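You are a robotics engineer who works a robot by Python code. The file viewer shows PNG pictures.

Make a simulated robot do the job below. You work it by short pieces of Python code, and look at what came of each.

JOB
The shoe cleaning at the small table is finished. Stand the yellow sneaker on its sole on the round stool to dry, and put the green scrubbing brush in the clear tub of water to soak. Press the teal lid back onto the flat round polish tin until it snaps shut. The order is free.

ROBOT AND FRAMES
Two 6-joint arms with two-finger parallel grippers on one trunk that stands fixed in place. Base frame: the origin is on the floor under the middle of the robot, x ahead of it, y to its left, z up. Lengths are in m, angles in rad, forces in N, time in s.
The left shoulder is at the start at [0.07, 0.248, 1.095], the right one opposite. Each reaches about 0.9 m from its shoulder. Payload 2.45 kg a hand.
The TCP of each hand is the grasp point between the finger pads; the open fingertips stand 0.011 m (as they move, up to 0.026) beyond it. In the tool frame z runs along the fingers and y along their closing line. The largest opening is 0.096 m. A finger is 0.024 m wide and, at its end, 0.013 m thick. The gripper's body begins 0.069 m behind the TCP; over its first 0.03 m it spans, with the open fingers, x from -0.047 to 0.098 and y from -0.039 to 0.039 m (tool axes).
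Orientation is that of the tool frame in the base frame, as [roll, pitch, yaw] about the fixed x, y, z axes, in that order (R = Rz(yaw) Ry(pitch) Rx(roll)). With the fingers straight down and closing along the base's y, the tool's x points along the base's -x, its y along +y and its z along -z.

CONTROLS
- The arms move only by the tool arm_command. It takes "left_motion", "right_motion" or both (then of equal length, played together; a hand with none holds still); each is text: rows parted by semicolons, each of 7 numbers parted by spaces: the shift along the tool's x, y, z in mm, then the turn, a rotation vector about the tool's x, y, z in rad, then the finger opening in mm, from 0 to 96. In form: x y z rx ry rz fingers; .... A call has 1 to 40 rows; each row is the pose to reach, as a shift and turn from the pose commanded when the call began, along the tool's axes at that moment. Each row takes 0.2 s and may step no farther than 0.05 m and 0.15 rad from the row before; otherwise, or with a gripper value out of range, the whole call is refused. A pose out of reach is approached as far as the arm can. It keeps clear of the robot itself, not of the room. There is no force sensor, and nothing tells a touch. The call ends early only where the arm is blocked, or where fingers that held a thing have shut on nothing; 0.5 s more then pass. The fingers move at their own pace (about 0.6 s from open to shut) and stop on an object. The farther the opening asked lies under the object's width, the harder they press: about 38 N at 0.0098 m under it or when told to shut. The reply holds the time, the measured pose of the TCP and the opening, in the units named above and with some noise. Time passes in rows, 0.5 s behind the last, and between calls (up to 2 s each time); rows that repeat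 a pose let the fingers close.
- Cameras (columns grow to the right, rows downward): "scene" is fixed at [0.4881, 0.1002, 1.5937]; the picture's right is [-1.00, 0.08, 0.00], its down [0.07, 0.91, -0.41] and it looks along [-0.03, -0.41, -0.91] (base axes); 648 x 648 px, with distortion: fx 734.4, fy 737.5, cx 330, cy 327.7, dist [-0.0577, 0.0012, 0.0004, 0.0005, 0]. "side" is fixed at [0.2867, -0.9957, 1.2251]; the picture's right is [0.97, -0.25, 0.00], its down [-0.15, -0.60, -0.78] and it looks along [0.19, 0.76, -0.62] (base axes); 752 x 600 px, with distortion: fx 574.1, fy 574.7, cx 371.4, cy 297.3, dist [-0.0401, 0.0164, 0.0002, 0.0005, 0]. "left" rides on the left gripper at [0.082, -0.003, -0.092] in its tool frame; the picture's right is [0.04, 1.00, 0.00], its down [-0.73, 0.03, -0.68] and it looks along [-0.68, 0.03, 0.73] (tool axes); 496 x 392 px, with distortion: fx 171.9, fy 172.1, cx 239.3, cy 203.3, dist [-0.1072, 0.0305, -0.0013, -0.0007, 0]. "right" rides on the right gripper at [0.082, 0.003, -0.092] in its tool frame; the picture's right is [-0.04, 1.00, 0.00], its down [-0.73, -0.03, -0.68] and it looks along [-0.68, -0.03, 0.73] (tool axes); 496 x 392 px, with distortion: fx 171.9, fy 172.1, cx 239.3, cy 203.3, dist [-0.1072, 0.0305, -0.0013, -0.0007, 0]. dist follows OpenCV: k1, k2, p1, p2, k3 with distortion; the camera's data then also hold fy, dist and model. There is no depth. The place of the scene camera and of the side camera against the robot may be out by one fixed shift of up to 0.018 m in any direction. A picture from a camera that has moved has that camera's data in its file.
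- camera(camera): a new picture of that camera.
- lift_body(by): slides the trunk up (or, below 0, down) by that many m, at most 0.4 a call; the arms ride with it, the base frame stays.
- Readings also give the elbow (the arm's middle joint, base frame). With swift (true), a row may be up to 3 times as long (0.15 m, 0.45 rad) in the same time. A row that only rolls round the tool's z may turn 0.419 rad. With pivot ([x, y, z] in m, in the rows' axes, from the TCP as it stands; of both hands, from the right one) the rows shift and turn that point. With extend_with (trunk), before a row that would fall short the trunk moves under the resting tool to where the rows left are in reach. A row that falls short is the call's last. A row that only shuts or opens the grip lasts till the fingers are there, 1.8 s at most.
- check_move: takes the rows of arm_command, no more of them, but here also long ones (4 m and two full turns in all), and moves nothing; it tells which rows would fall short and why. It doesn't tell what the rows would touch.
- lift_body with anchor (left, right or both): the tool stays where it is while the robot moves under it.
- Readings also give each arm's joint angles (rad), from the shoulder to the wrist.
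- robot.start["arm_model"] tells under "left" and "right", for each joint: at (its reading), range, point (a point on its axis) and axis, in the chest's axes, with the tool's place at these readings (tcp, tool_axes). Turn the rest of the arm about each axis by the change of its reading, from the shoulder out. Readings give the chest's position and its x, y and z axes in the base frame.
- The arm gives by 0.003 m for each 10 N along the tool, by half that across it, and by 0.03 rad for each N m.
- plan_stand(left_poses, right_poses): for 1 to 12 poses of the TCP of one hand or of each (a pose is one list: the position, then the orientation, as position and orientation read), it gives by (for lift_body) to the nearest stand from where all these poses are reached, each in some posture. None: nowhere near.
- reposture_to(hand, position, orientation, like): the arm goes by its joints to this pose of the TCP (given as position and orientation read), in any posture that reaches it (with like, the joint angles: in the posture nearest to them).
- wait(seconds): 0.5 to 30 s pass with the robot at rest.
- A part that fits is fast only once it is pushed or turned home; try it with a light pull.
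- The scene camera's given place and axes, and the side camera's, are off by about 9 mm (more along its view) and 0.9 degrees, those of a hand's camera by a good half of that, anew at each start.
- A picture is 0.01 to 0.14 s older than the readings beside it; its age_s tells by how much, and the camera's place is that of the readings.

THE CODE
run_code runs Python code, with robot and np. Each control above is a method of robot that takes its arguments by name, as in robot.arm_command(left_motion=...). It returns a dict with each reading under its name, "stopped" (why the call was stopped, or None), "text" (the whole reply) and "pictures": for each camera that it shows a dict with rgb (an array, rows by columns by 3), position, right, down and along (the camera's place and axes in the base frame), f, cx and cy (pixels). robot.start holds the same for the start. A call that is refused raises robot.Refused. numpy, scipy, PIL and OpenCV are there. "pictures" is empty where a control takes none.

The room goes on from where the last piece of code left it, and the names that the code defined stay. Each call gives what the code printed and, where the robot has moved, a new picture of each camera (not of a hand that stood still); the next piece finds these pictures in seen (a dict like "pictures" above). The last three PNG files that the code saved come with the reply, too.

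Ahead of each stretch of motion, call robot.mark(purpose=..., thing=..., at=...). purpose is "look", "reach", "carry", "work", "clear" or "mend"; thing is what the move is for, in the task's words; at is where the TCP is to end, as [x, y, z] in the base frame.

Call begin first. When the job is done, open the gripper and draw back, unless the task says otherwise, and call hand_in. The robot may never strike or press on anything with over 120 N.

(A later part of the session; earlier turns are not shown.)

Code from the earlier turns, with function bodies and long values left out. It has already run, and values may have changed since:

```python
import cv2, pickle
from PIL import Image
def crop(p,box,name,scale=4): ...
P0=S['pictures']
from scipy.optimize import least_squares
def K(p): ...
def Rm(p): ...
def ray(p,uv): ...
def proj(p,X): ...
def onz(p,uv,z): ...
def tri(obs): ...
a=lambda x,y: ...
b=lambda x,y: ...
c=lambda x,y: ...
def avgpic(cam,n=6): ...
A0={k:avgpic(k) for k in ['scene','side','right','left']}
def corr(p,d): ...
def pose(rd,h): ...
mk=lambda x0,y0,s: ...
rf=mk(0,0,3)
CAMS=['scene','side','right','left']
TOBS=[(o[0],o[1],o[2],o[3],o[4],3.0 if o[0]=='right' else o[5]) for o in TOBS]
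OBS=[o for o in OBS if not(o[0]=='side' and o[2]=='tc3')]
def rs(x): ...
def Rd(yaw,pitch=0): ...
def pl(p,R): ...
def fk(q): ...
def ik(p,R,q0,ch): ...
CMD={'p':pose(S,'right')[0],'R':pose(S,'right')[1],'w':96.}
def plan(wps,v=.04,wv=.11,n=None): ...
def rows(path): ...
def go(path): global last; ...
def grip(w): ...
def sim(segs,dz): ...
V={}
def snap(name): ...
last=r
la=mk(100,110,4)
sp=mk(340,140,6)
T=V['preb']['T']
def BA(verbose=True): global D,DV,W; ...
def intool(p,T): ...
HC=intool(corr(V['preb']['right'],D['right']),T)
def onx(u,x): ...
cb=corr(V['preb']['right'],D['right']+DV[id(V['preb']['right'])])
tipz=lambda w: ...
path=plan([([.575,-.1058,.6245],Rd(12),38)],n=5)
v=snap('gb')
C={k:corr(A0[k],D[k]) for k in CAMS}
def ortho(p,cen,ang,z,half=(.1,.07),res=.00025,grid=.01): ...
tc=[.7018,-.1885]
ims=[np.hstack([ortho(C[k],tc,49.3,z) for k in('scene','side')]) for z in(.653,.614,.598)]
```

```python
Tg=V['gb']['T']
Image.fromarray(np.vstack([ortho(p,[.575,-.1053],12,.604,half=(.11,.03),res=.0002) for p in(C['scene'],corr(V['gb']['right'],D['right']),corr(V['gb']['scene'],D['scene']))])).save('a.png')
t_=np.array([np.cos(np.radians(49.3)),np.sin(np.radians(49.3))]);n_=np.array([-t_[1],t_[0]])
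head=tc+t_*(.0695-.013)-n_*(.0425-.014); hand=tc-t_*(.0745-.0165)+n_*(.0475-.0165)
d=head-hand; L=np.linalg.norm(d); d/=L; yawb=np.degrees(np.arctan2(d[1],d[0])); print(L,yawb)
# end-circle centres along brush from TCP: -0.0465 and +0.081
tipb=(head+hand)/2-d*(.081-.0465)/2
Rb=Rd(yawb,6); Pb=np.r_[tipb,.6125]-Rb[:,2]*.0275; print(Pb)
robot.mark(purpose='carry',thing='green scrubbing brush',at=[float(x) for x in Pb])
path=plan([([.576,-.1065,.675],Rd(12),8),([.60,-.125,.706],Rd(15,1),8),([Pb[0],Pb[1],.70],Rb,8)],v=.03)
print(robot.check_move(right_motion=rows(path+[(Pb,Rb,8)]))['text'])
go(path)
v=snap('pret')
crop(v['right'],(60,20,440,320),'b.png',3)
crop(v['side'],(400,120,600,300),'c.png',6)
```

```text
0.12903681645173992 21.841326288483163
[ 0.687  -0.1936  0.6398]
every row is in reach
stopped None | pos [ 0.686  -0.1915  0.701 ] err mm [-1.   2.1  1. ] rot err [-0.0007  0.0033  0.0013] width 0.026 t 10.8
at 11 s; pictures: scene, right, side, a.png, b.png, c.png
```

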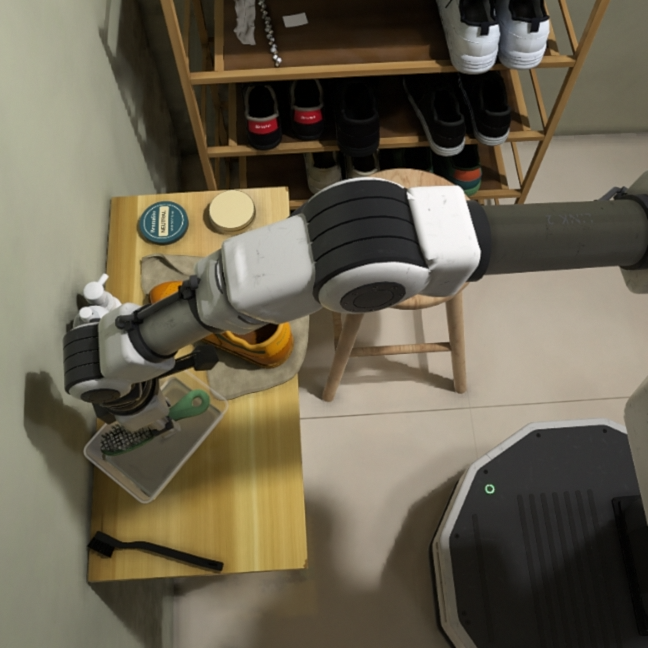

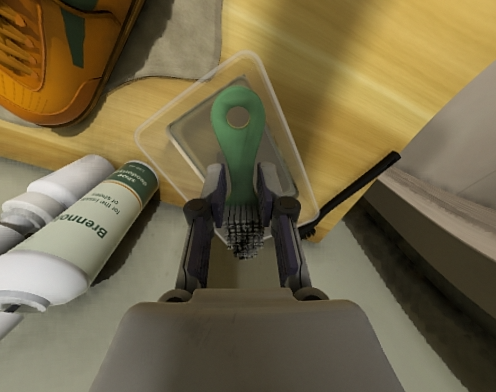

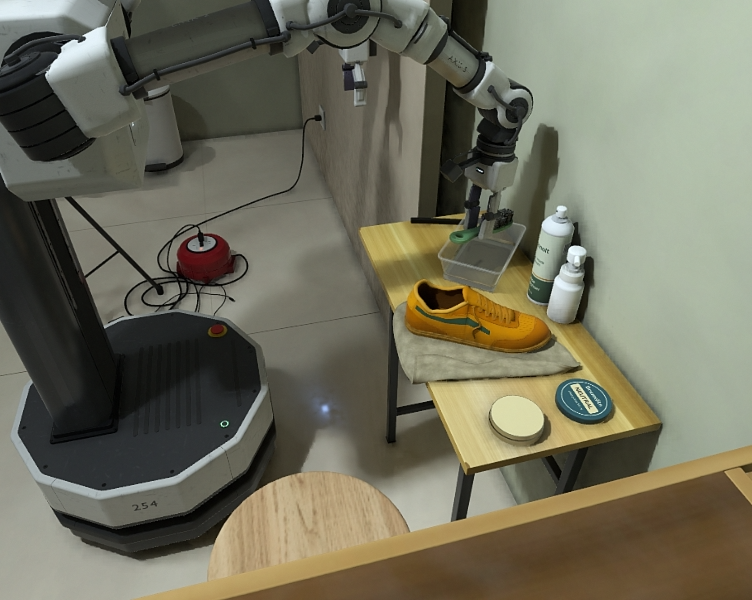

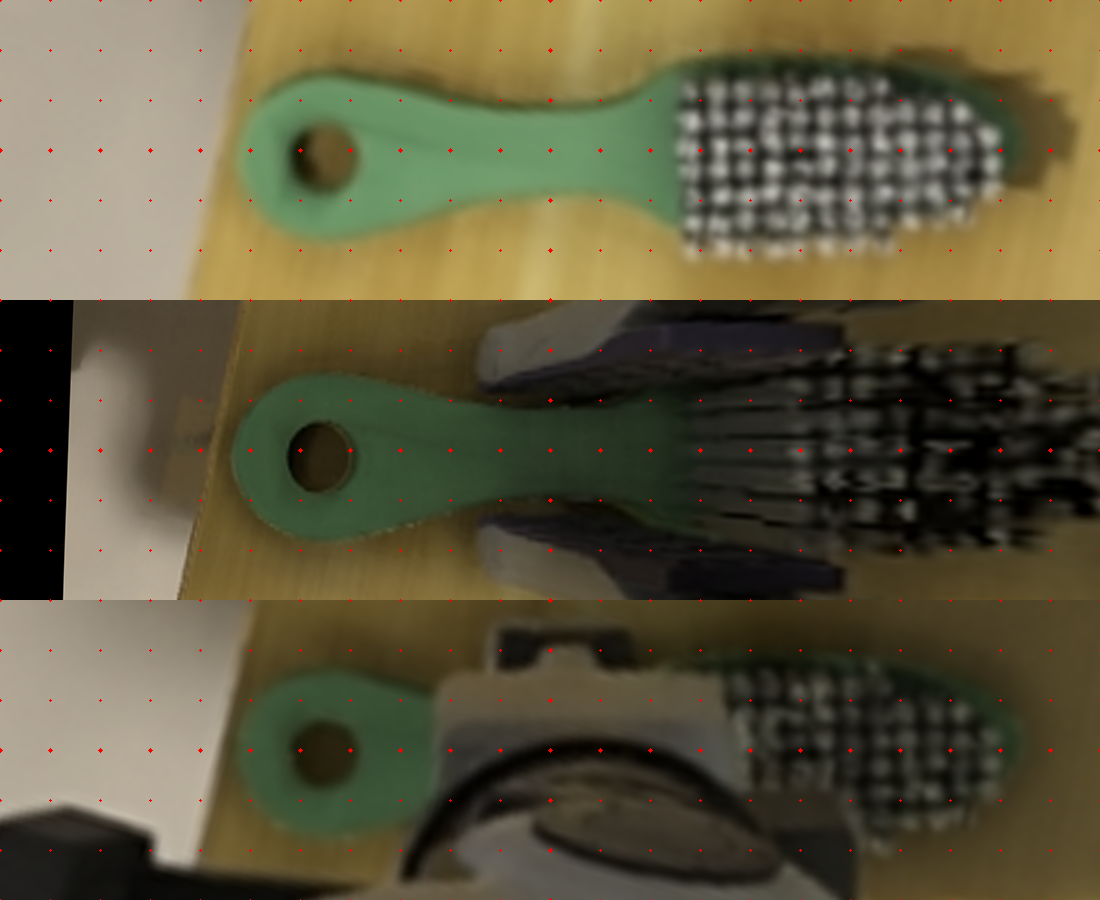

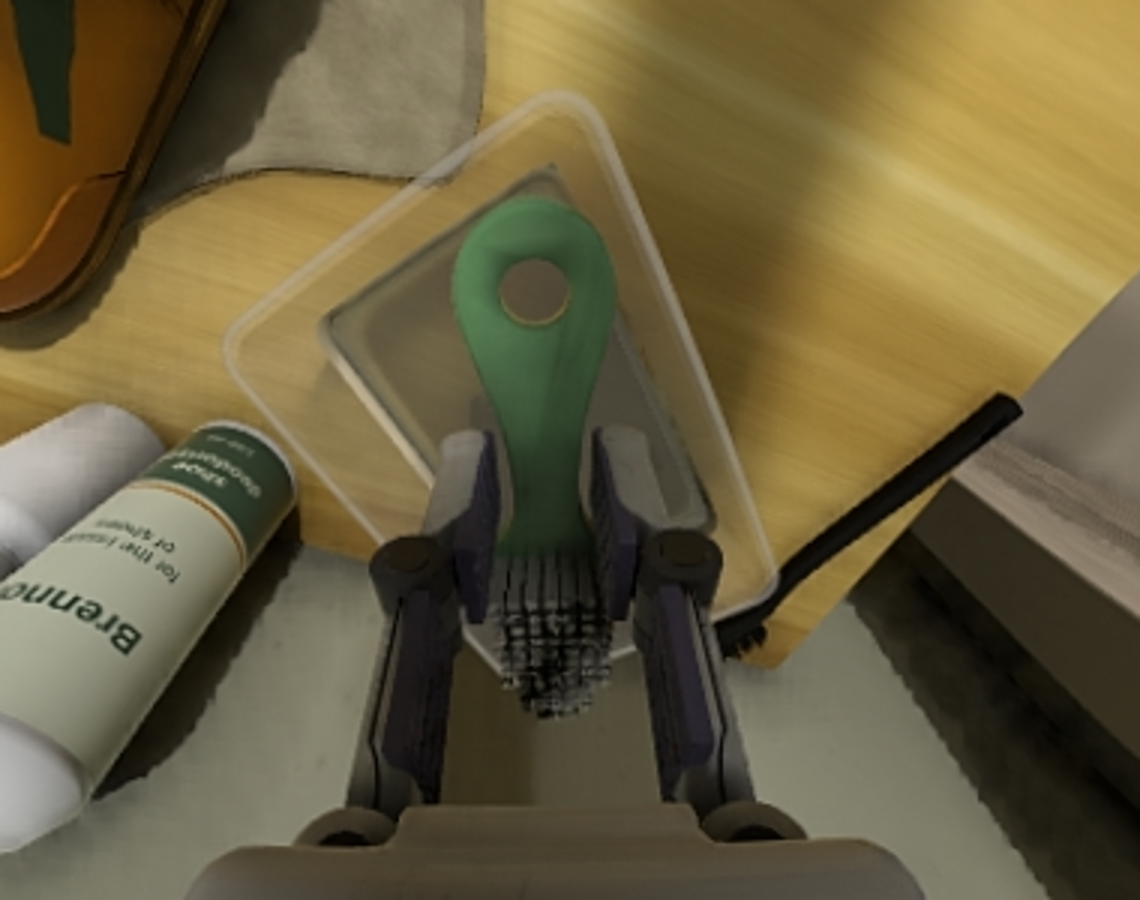

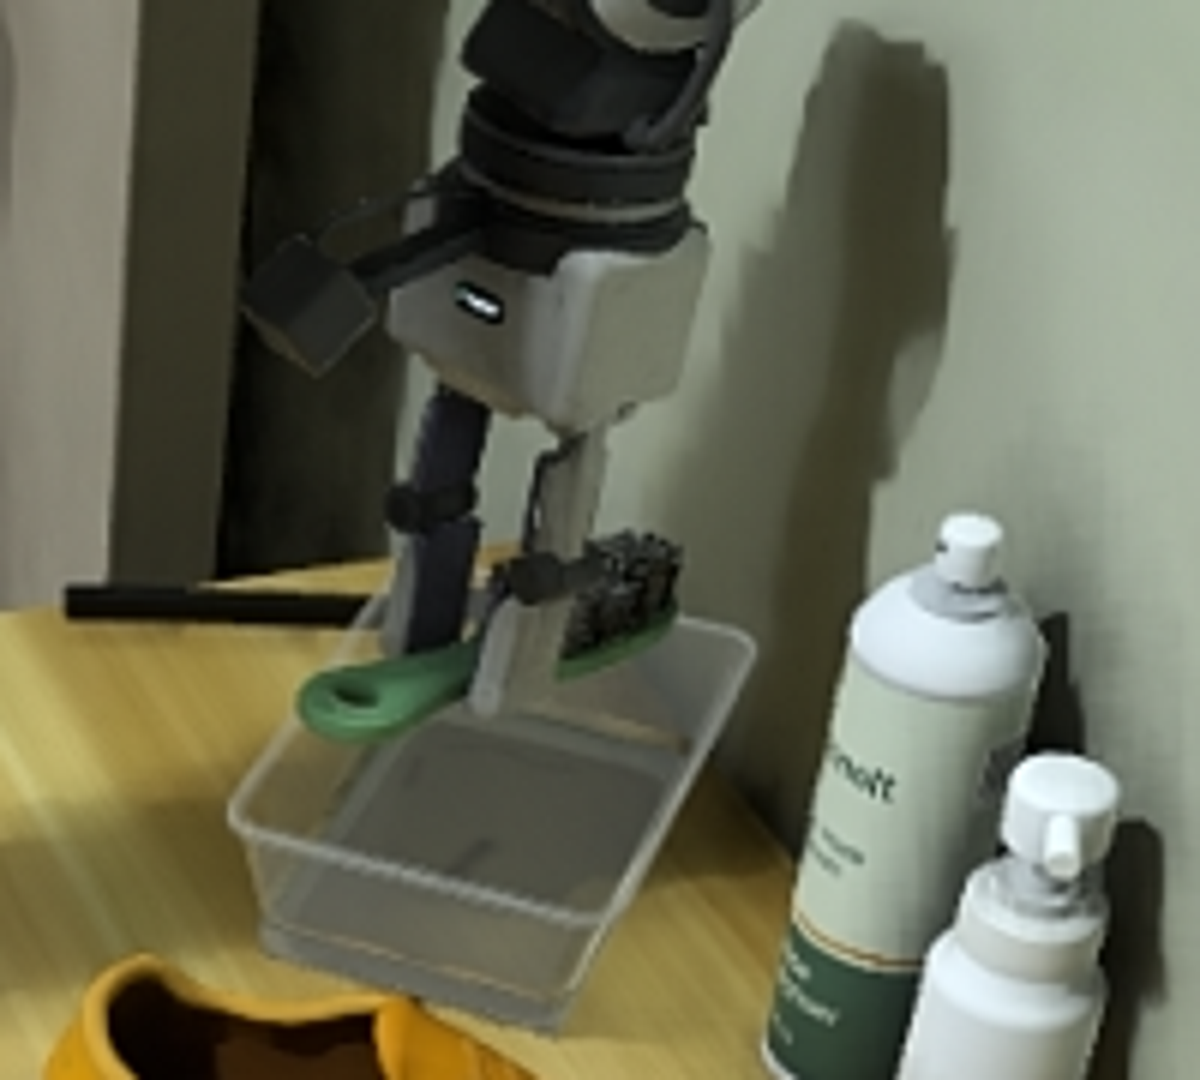

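```python
CMD['p']=CMD['p']+[0,.0011,.001]
hb=mk(60,20,3)
for k,u in {'tub1':hb(228,350),'tub2':hb(567,97),'tub3':hb(773,590),'tc4':hb(773,668)}.items(): OBS.append(('right',V['pret']['right'],k,u,2 if k[:3]=='tub' else .8))
Image.fromarray(np.hstack([ortho(corr(V['pret']['right'],D['right']),tc,49.3,z) for z in(.653,.614)])).save('a.png')
```

```text
at 11 s; pictures: a.png
```

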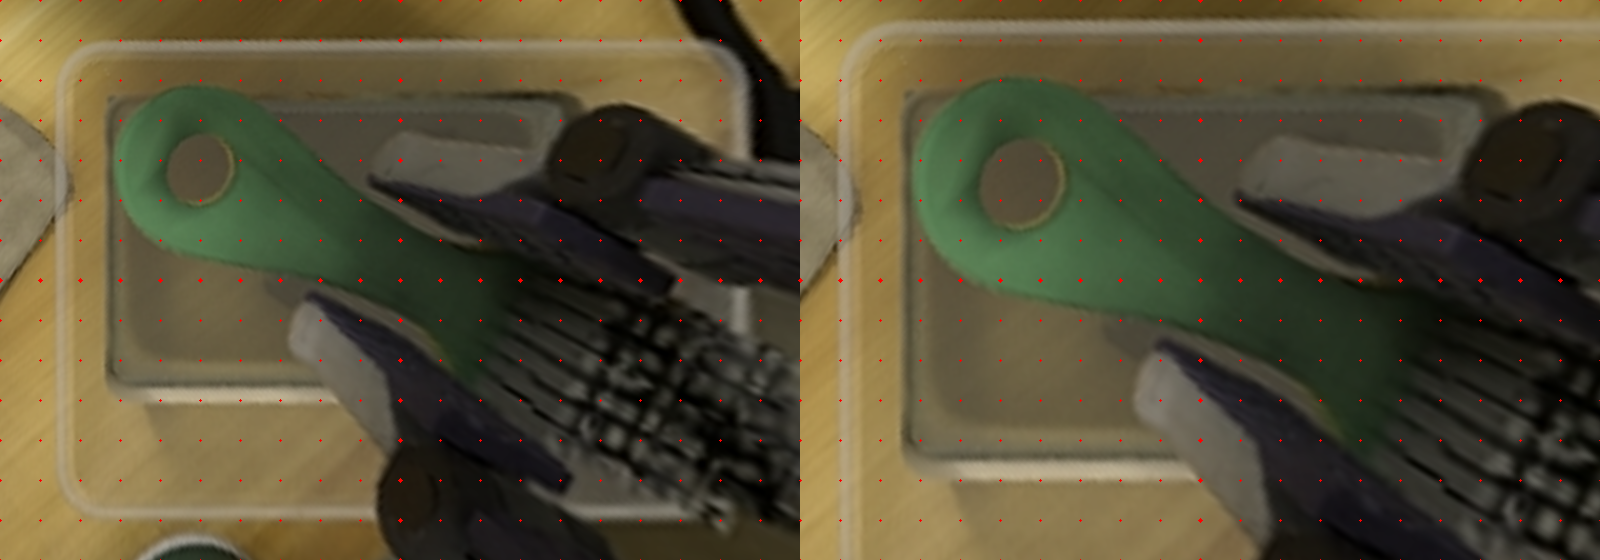

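```python
Pb=np.array([.6873,-.1936,.640])
robot.mark(purpose='carry',thing='green scrubbing brush',at=[float(x) for x in Pb])
go(plan([(Pb,Rb,8)],n=7))
v=snap('int')
crop(v['right'],(60,0,440,320),'b.png',3)
crop(v['side'],(400,160,600,310),'c.png',6)
```

```text
stopped None | pos [ 0.686  -0.193   0.6393] err mm [-1.3  0.6 -0.7] rot err [-0.0029 -0.0052  0.0009] width 0.026 t 12.6
at 13 s; pictures: scene, right, side, b.png, c.png
```

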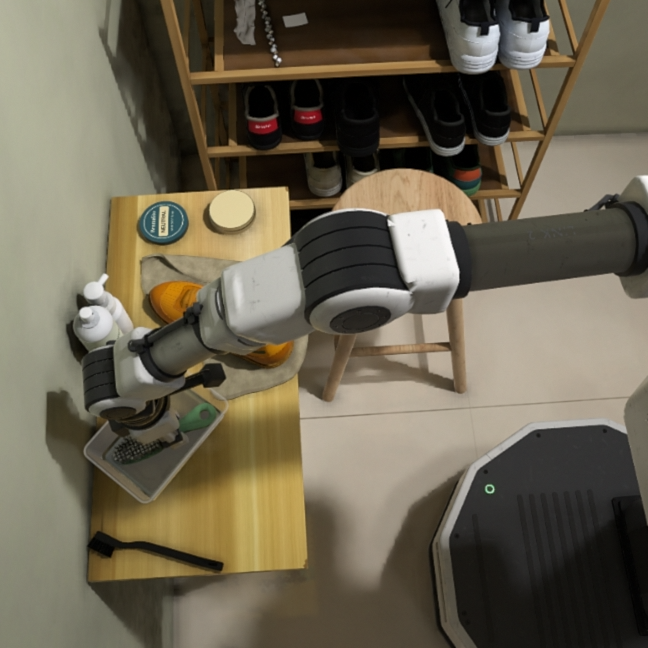

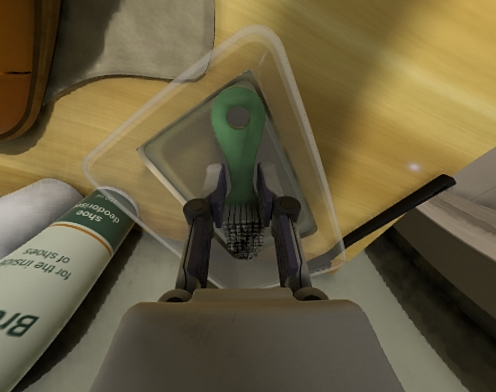

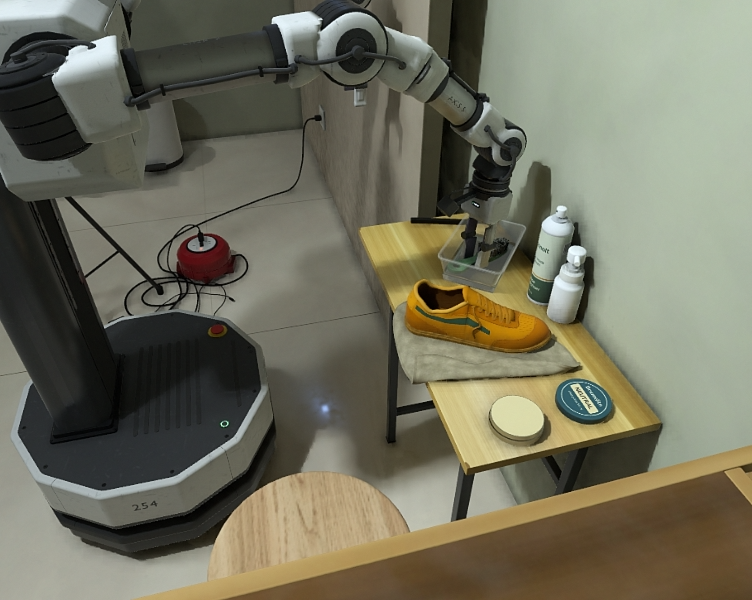

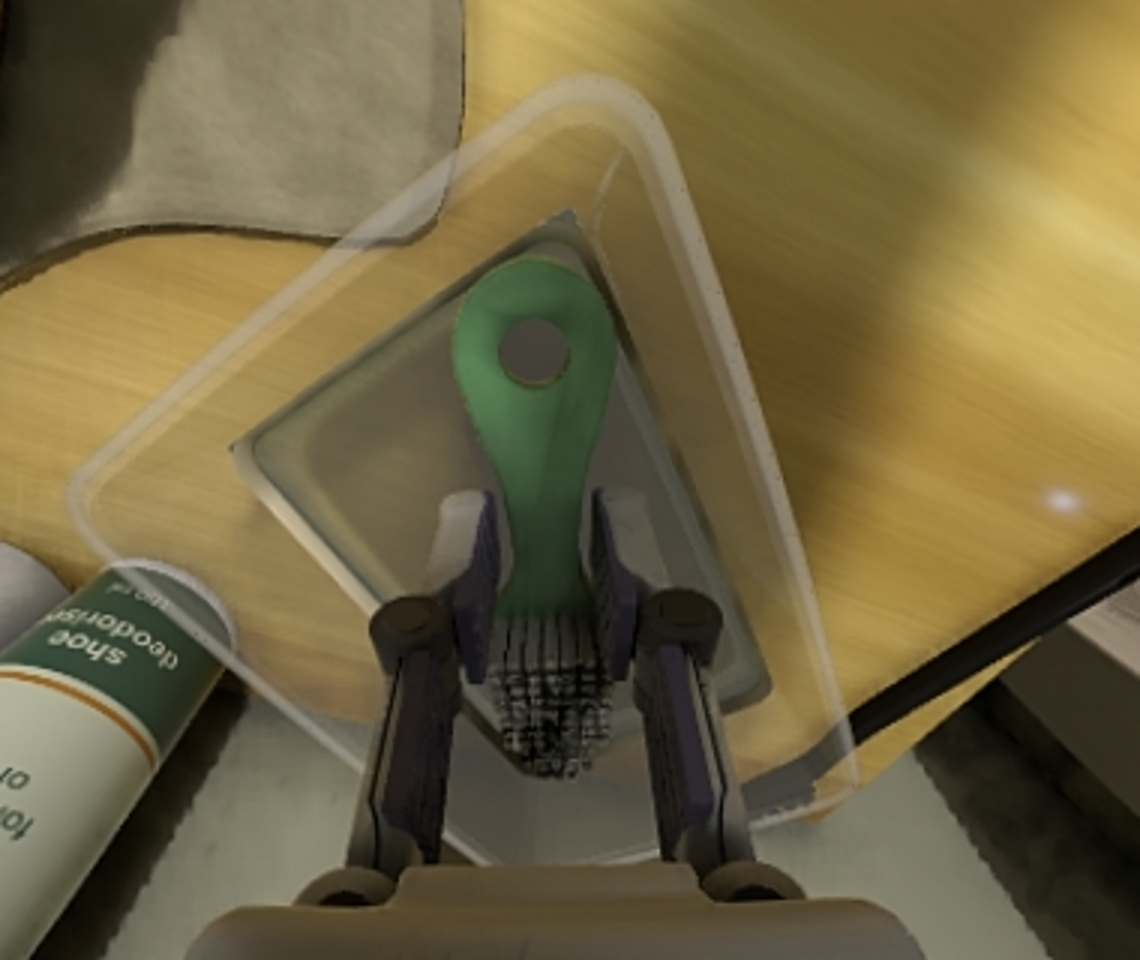

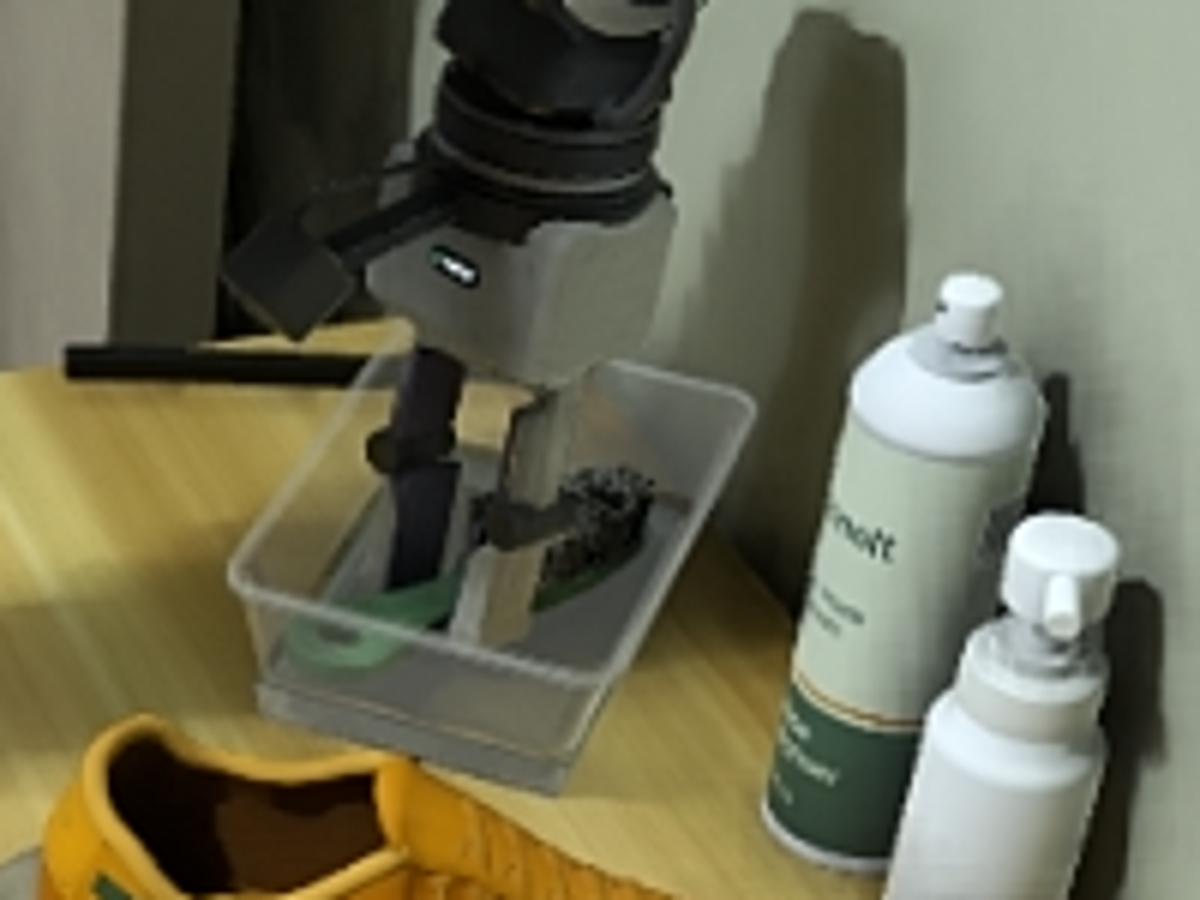

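```python
robot.mark(purpose='clear',thing='green scrubbing brush',at=[.687,-.196,.70])
p0=[(CMD['p'],CMD['R'],36)]; CMD['w']=36
go(p0+plan([([.687,-.196,.70],Rd(21,4),36)],n=4))
robot.mark(purpose='reach',thing='yellow sneaker',at=[.598,-.3475,.632])
go(plan([([.65,-.25,.728],Rd(0,2),70),([.598,-.3475,.712],Rd(-30),96)]))
v=snap('pres')
crop(v['right'],(0,0,496,392),'a.png',3)
crop(v['side'],(380,160,600,370),'b.png',5)
crop(v['scene'],(70,330,270,520),'c.png',5)
```

```text
stopped None | pos [ 0.6863 -0.1944  0.7005] err mm [-0.7  1.6  0.5] rot err [-0.0038 -0.0002 -0.0007] width 0.0356 t 14.4
stopped None | pos [ 0.5964 -0.3472  0.7115] err mm [-1.6  0.3 -0.5] rot err [ 0.0027 -0.0004  0.002 ] width 0.0955 t 17.0
at 17 s; pictures: scene, right, side, a.png, b.png, c.png
```

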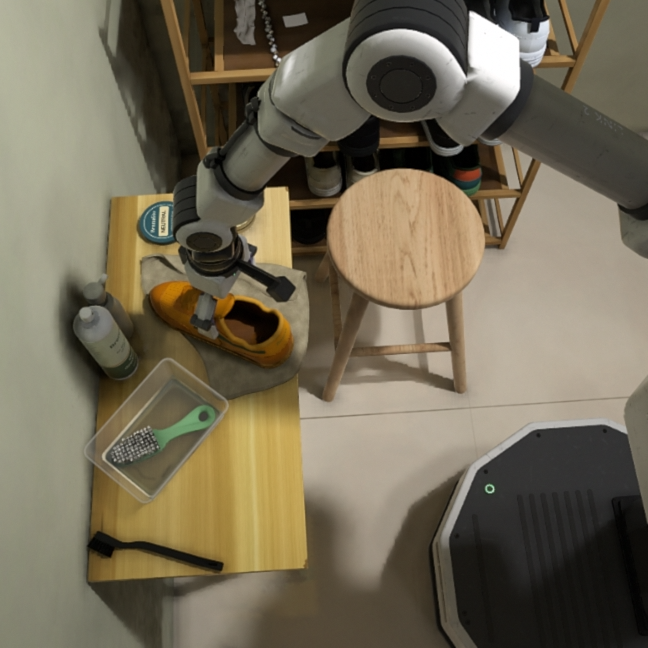

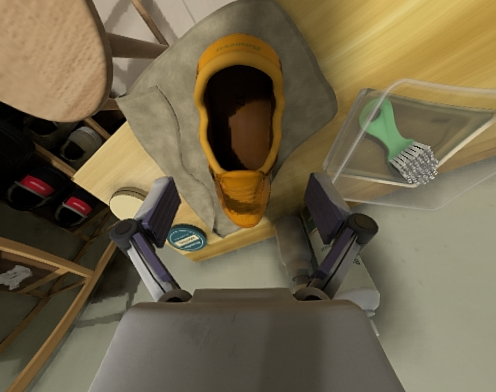

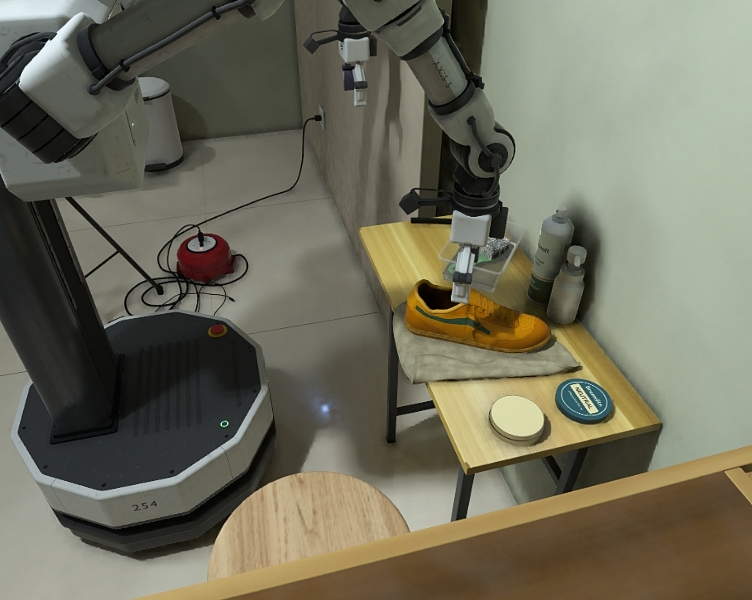

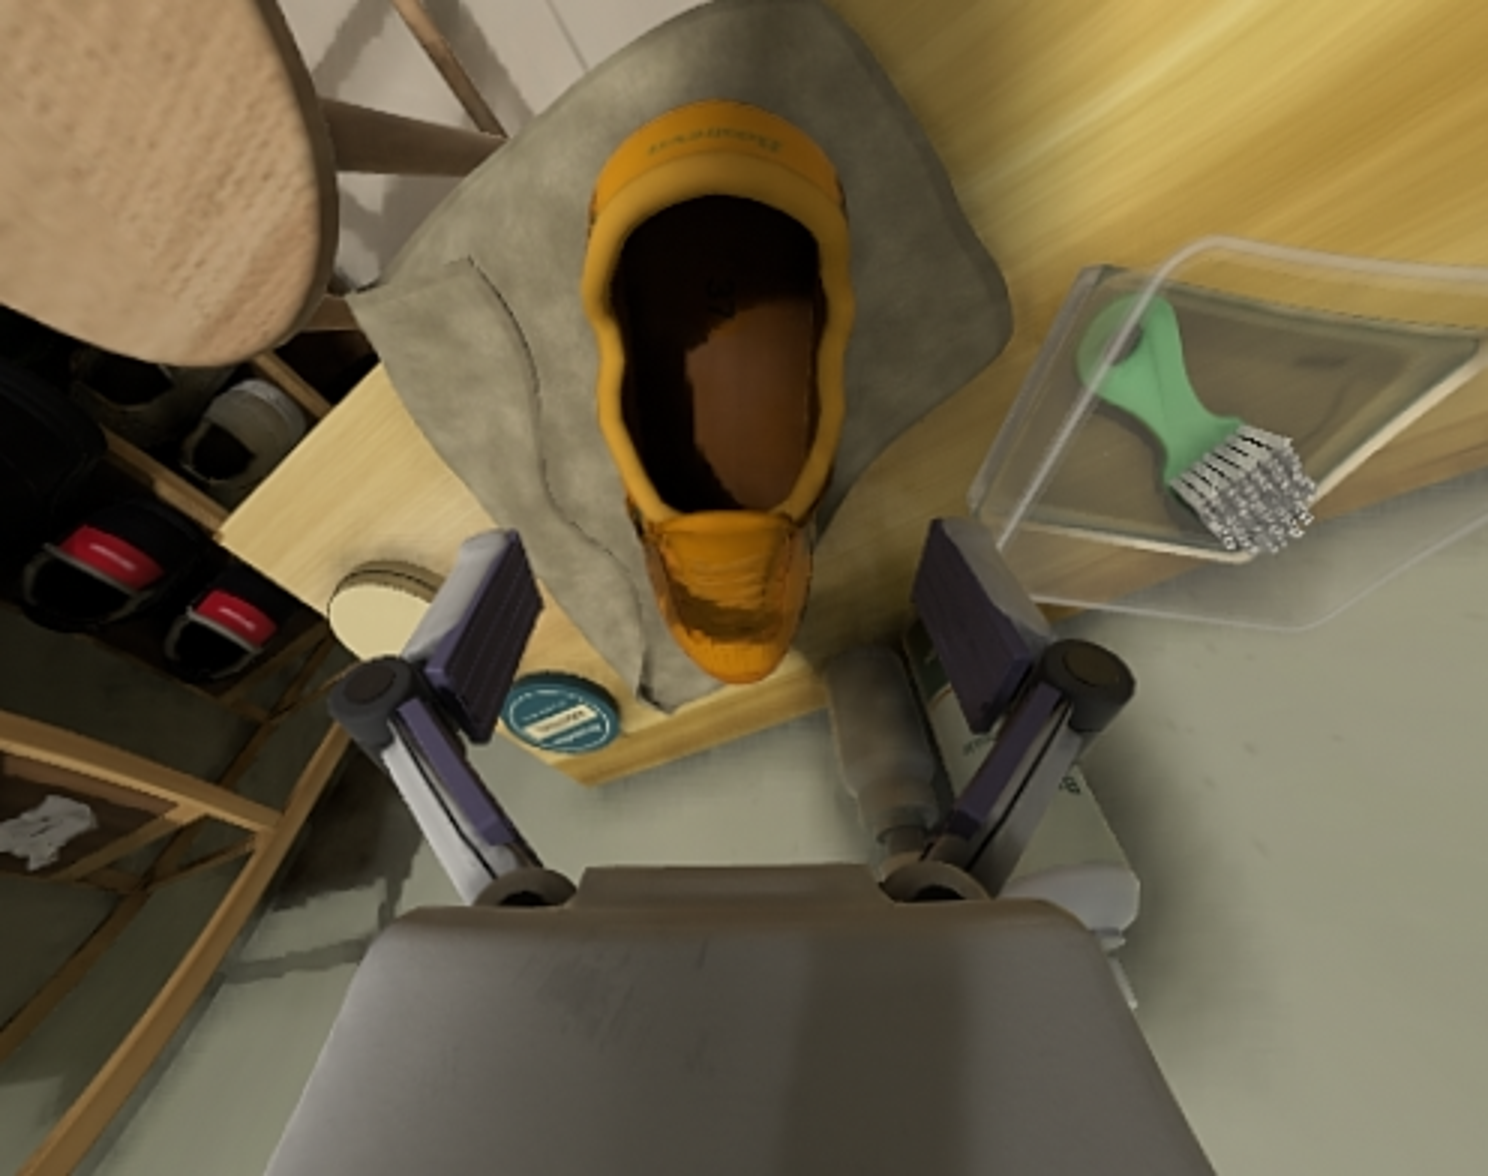

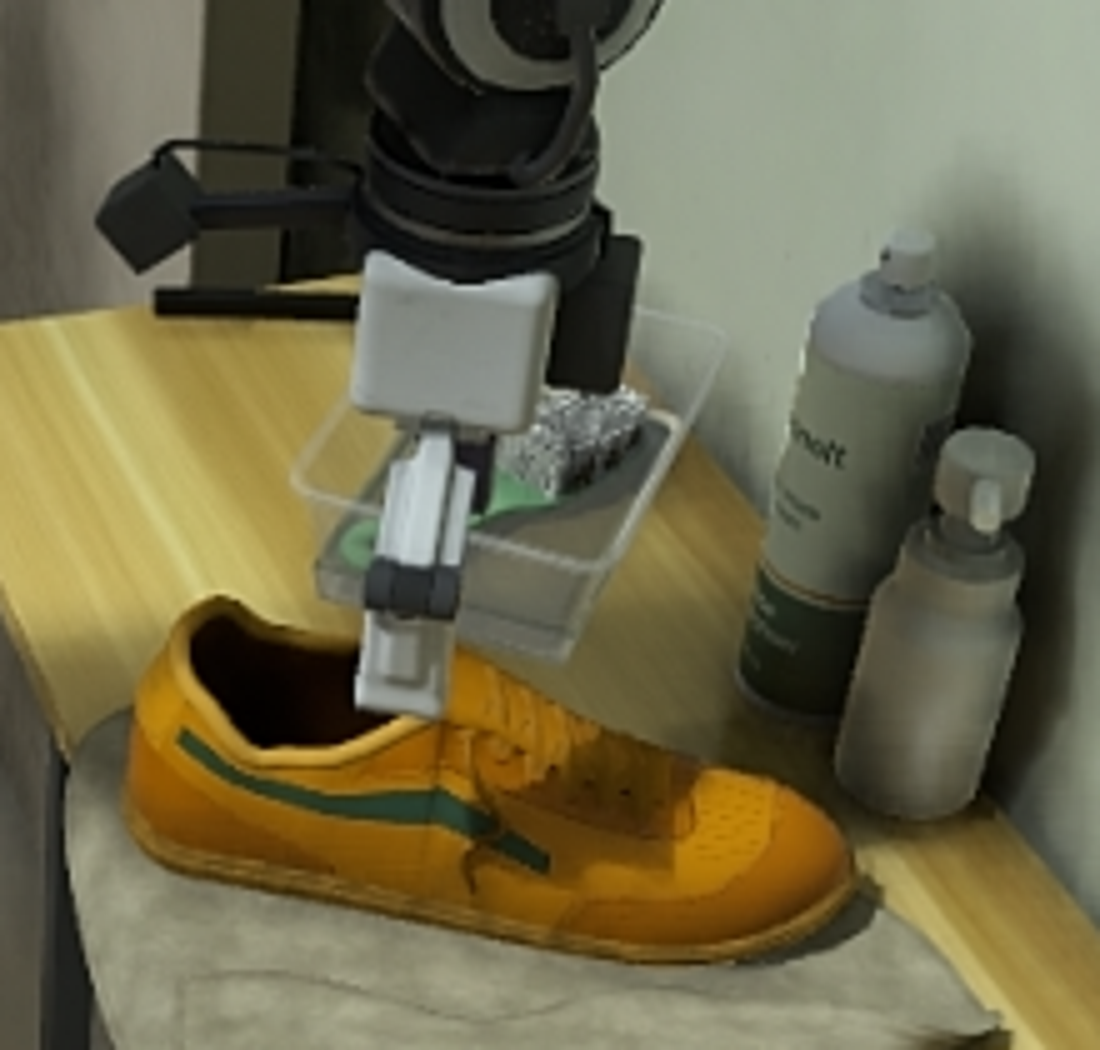

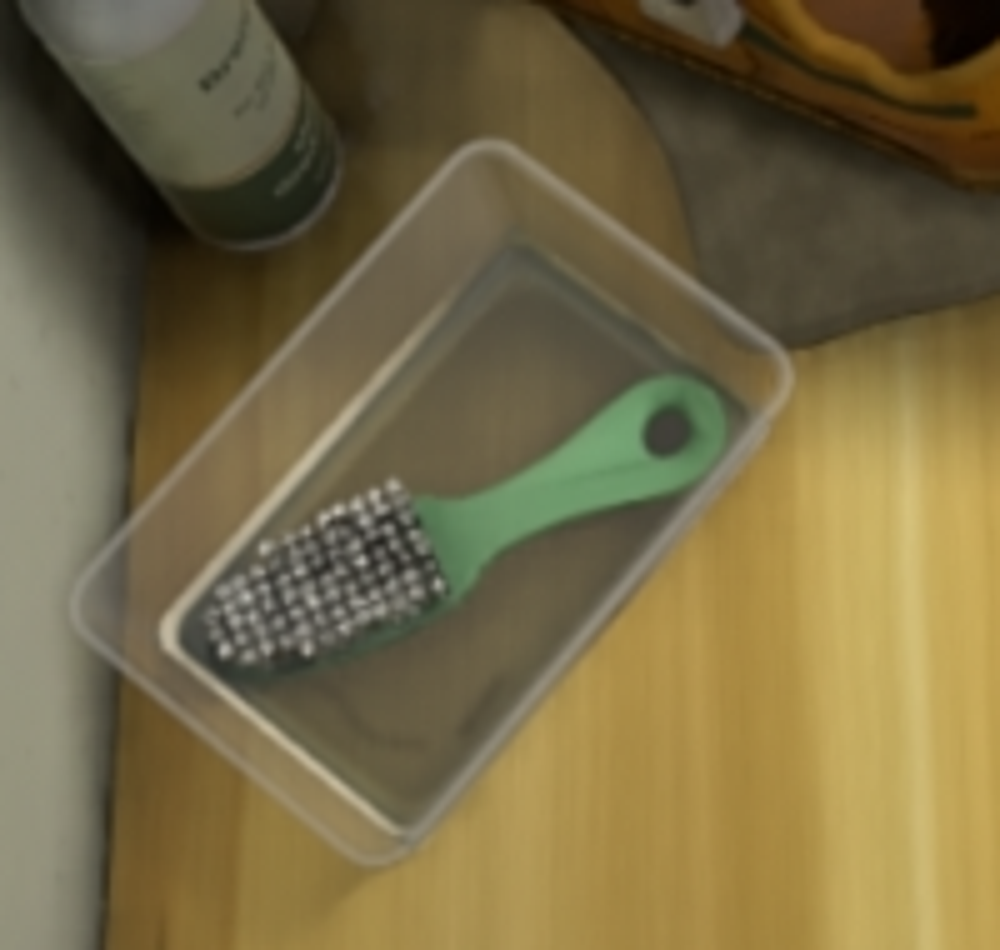

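```python
for k,u in {'tc1':rf(219,540),'tc2':rf(586,786),'lid':rf(560,719)}.items(): OBS.append(('right',V['pres']['right'],k,u,.6))
Ps=np.array([.602,-.3495,.632])
robot.mark(purpose='reach',thing='yellow sneaker',at=[float(x) for x in Ps])
go(plan([(Ps,Rd(-30),96)],n=6)+[(Ps,Rd(-30),56)])
v=snap('gs')
crop(v['right'],(0,0,496,392),'a.png',2)
crop(v['side'],(380,200,600,370),'b.png',5)
```

```text
stopped None | pos [ 0.6001 -0.3496  0.6338] err mm [-1.9 -0.1  1.8] rot err [-0.0004  0.0025  0.003 ] width 0.073 t 20.2
at 20 s; pictures: scene, right, side, a.png, b.png
```

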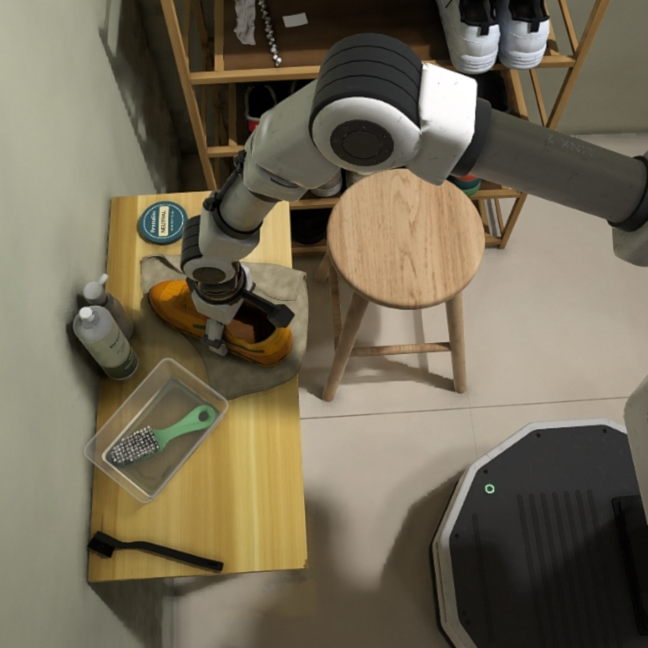

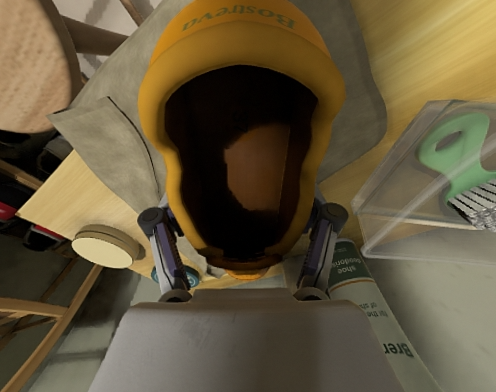

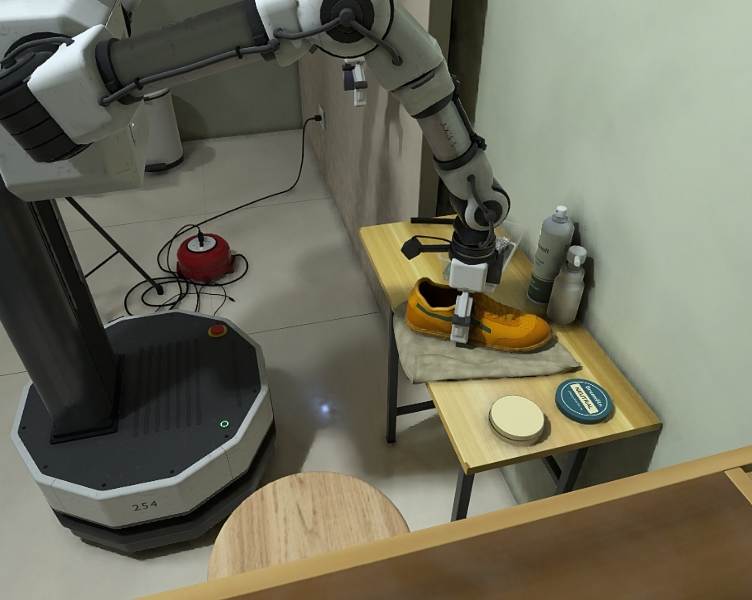

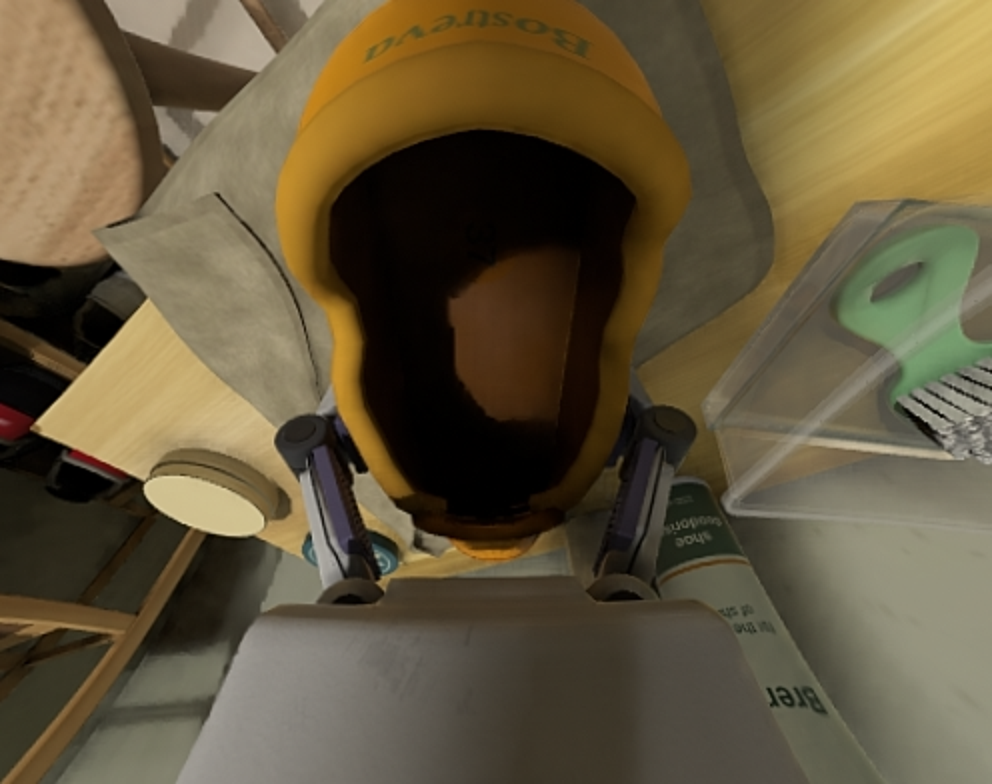

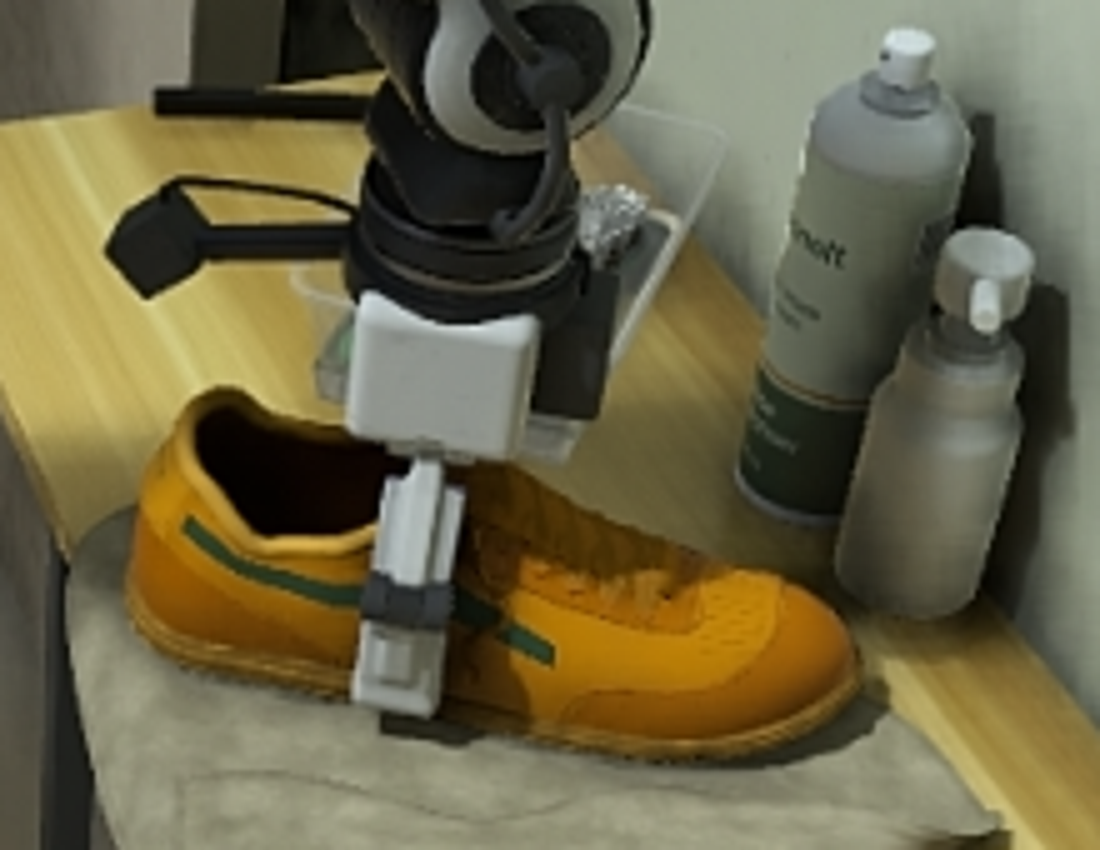

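```python
OBS.append(('right',V['gs']['right'],'tc1',mk(0,0,2)(31,430),.7))
BA()
C={k:corr(A0[k],D[k]) for k in CAMS}
s=least_squares(rs,[.32,-.6,.45,.14],loss='soft_l1',f_scale=.001); print('stool',s.x)
Pst=np.array([.302,-.564,.483])
robot.mark(purpose='carry',thing='yellow sneaker',at=[float(x) for x in Pst])
path=plan([([.592,-.352,.678],Rd(-31),56),([.42,-.48,.66],Rd(-62),56),([.308,-.56,.52],Rd(-70),56)],v=.032)
ck=robot.check_move(right_motion=rows(path+[(Pst,Rd(-70),56)]))['text'];print(ck,len(path))
if 'every row' in ck:
    go(path); print(last['right_joint angles'],last['chest position'])
    v=snap('prest')
    crop(v['right'],(0,0,496,392),'a.png',2)
    crop(v['side'],(170,350,450,600),'b.png',4)
    crop(v['scene'],(300,110,520,330),'c.png',4)
```

```text
cost 19.920738200092057
scene [-0.001  -0.0004 -0.0149  0.0026  0.003   0.0121] [0.0053 0.0046 0.0033 0.0044 0.0051 0.0032]
side [-0.0037 -0.0036  0.0003  0.0057 -0.0022 -0.0051] [0.0029 0.0027 0.0036 0.0029 0.0031 0.0035]
right [-0.0013  0.0021  0.0041 -0.001  -0.002   0.0024] [0.001  0.001  0.0016 0.0032 0.0025 0.0029]
left [-0.0008  0.0017 -0.0002  0.0019 -0.0011  0.0116] [0.0024 0.0029 0.0027 0.0049 0.0045 0.0076]
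hole [ 0.53   -0.1165  0.606 ] [0.0012 0.0011 0.0018]
lid [ 0.7099 -0.5421  0.6084] [0.0017 0.0016 0.0019]
pump [ 0.7739 -0.3605  0.7322] [0.002  0.0018 0.0023]
spray [ 0.7676 -0.3052  0.777 ] [0.002  0.0018 0.0021]
tc1 [ 0.5106 -0.6004  0.5979] [0.0014 0.0017 0.0016]
tc2 [ 0.799  -0.6018  0.5978] [0.0021 0.0019 0.0017]
tc3 [0.5111 0.0005 0.5979] [0.0013 0.0015 0.0017]
tc4 [ 0.8006 -0.001   0.5978] [0.0018 0.0017 0.0017]
tin [ 0.5995 -0.5522  0.6163] [0.0016 0.0015 0.0019]
tub1 [ 0.6902 -0.2881  0.6514] [0.0016 0.0016 0.0025]
tub2 [ 0.6051 -0.2157  0.6542] [0.0013 0.0013 0.0022]
tub3 [ 0.7129 -0.0888  0.6528] [0.002  0.0017 0.0024]
tub4 [ 0.798  -0.1615  0.6527] [0.0025 0.0021 0.0031]
  big scene tc1 [-1.327   0.1907]
  big side tub3 [ 1.2685 -0.4631]
  big side tub4 [-1.2266  0.2366]
  big right tub2 [1.0263 0.9987]
tool [ 0.7 -0.3  0.2 -0.2 -1.3 -0.3 -0.7 -0.1 -0.1  0.  -0.6 -0.4 -0.7 -0.3
  0.8  0.6 -0.9  0.8  0.7 -0.4 -0.4 -0.7]
stool [ 0.2995 -0.5913  0.4448  0.1445]
every row is in reach 18
stopped None | pos [ 0.3062 -0.5607  0.522 ] err mm [-1.8 -0.7  2. ] rot err [-0.0013 -0.0022  0.0011] width 0.073 t 24.2
[2.096, 1.337, 0.0, 1.85, -1.836, -0.524, 1.791] [0.0035, -0.0012, 0.9863]
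at 24 s; pictures: scene, right, side, a.png, b.png, c.png
```

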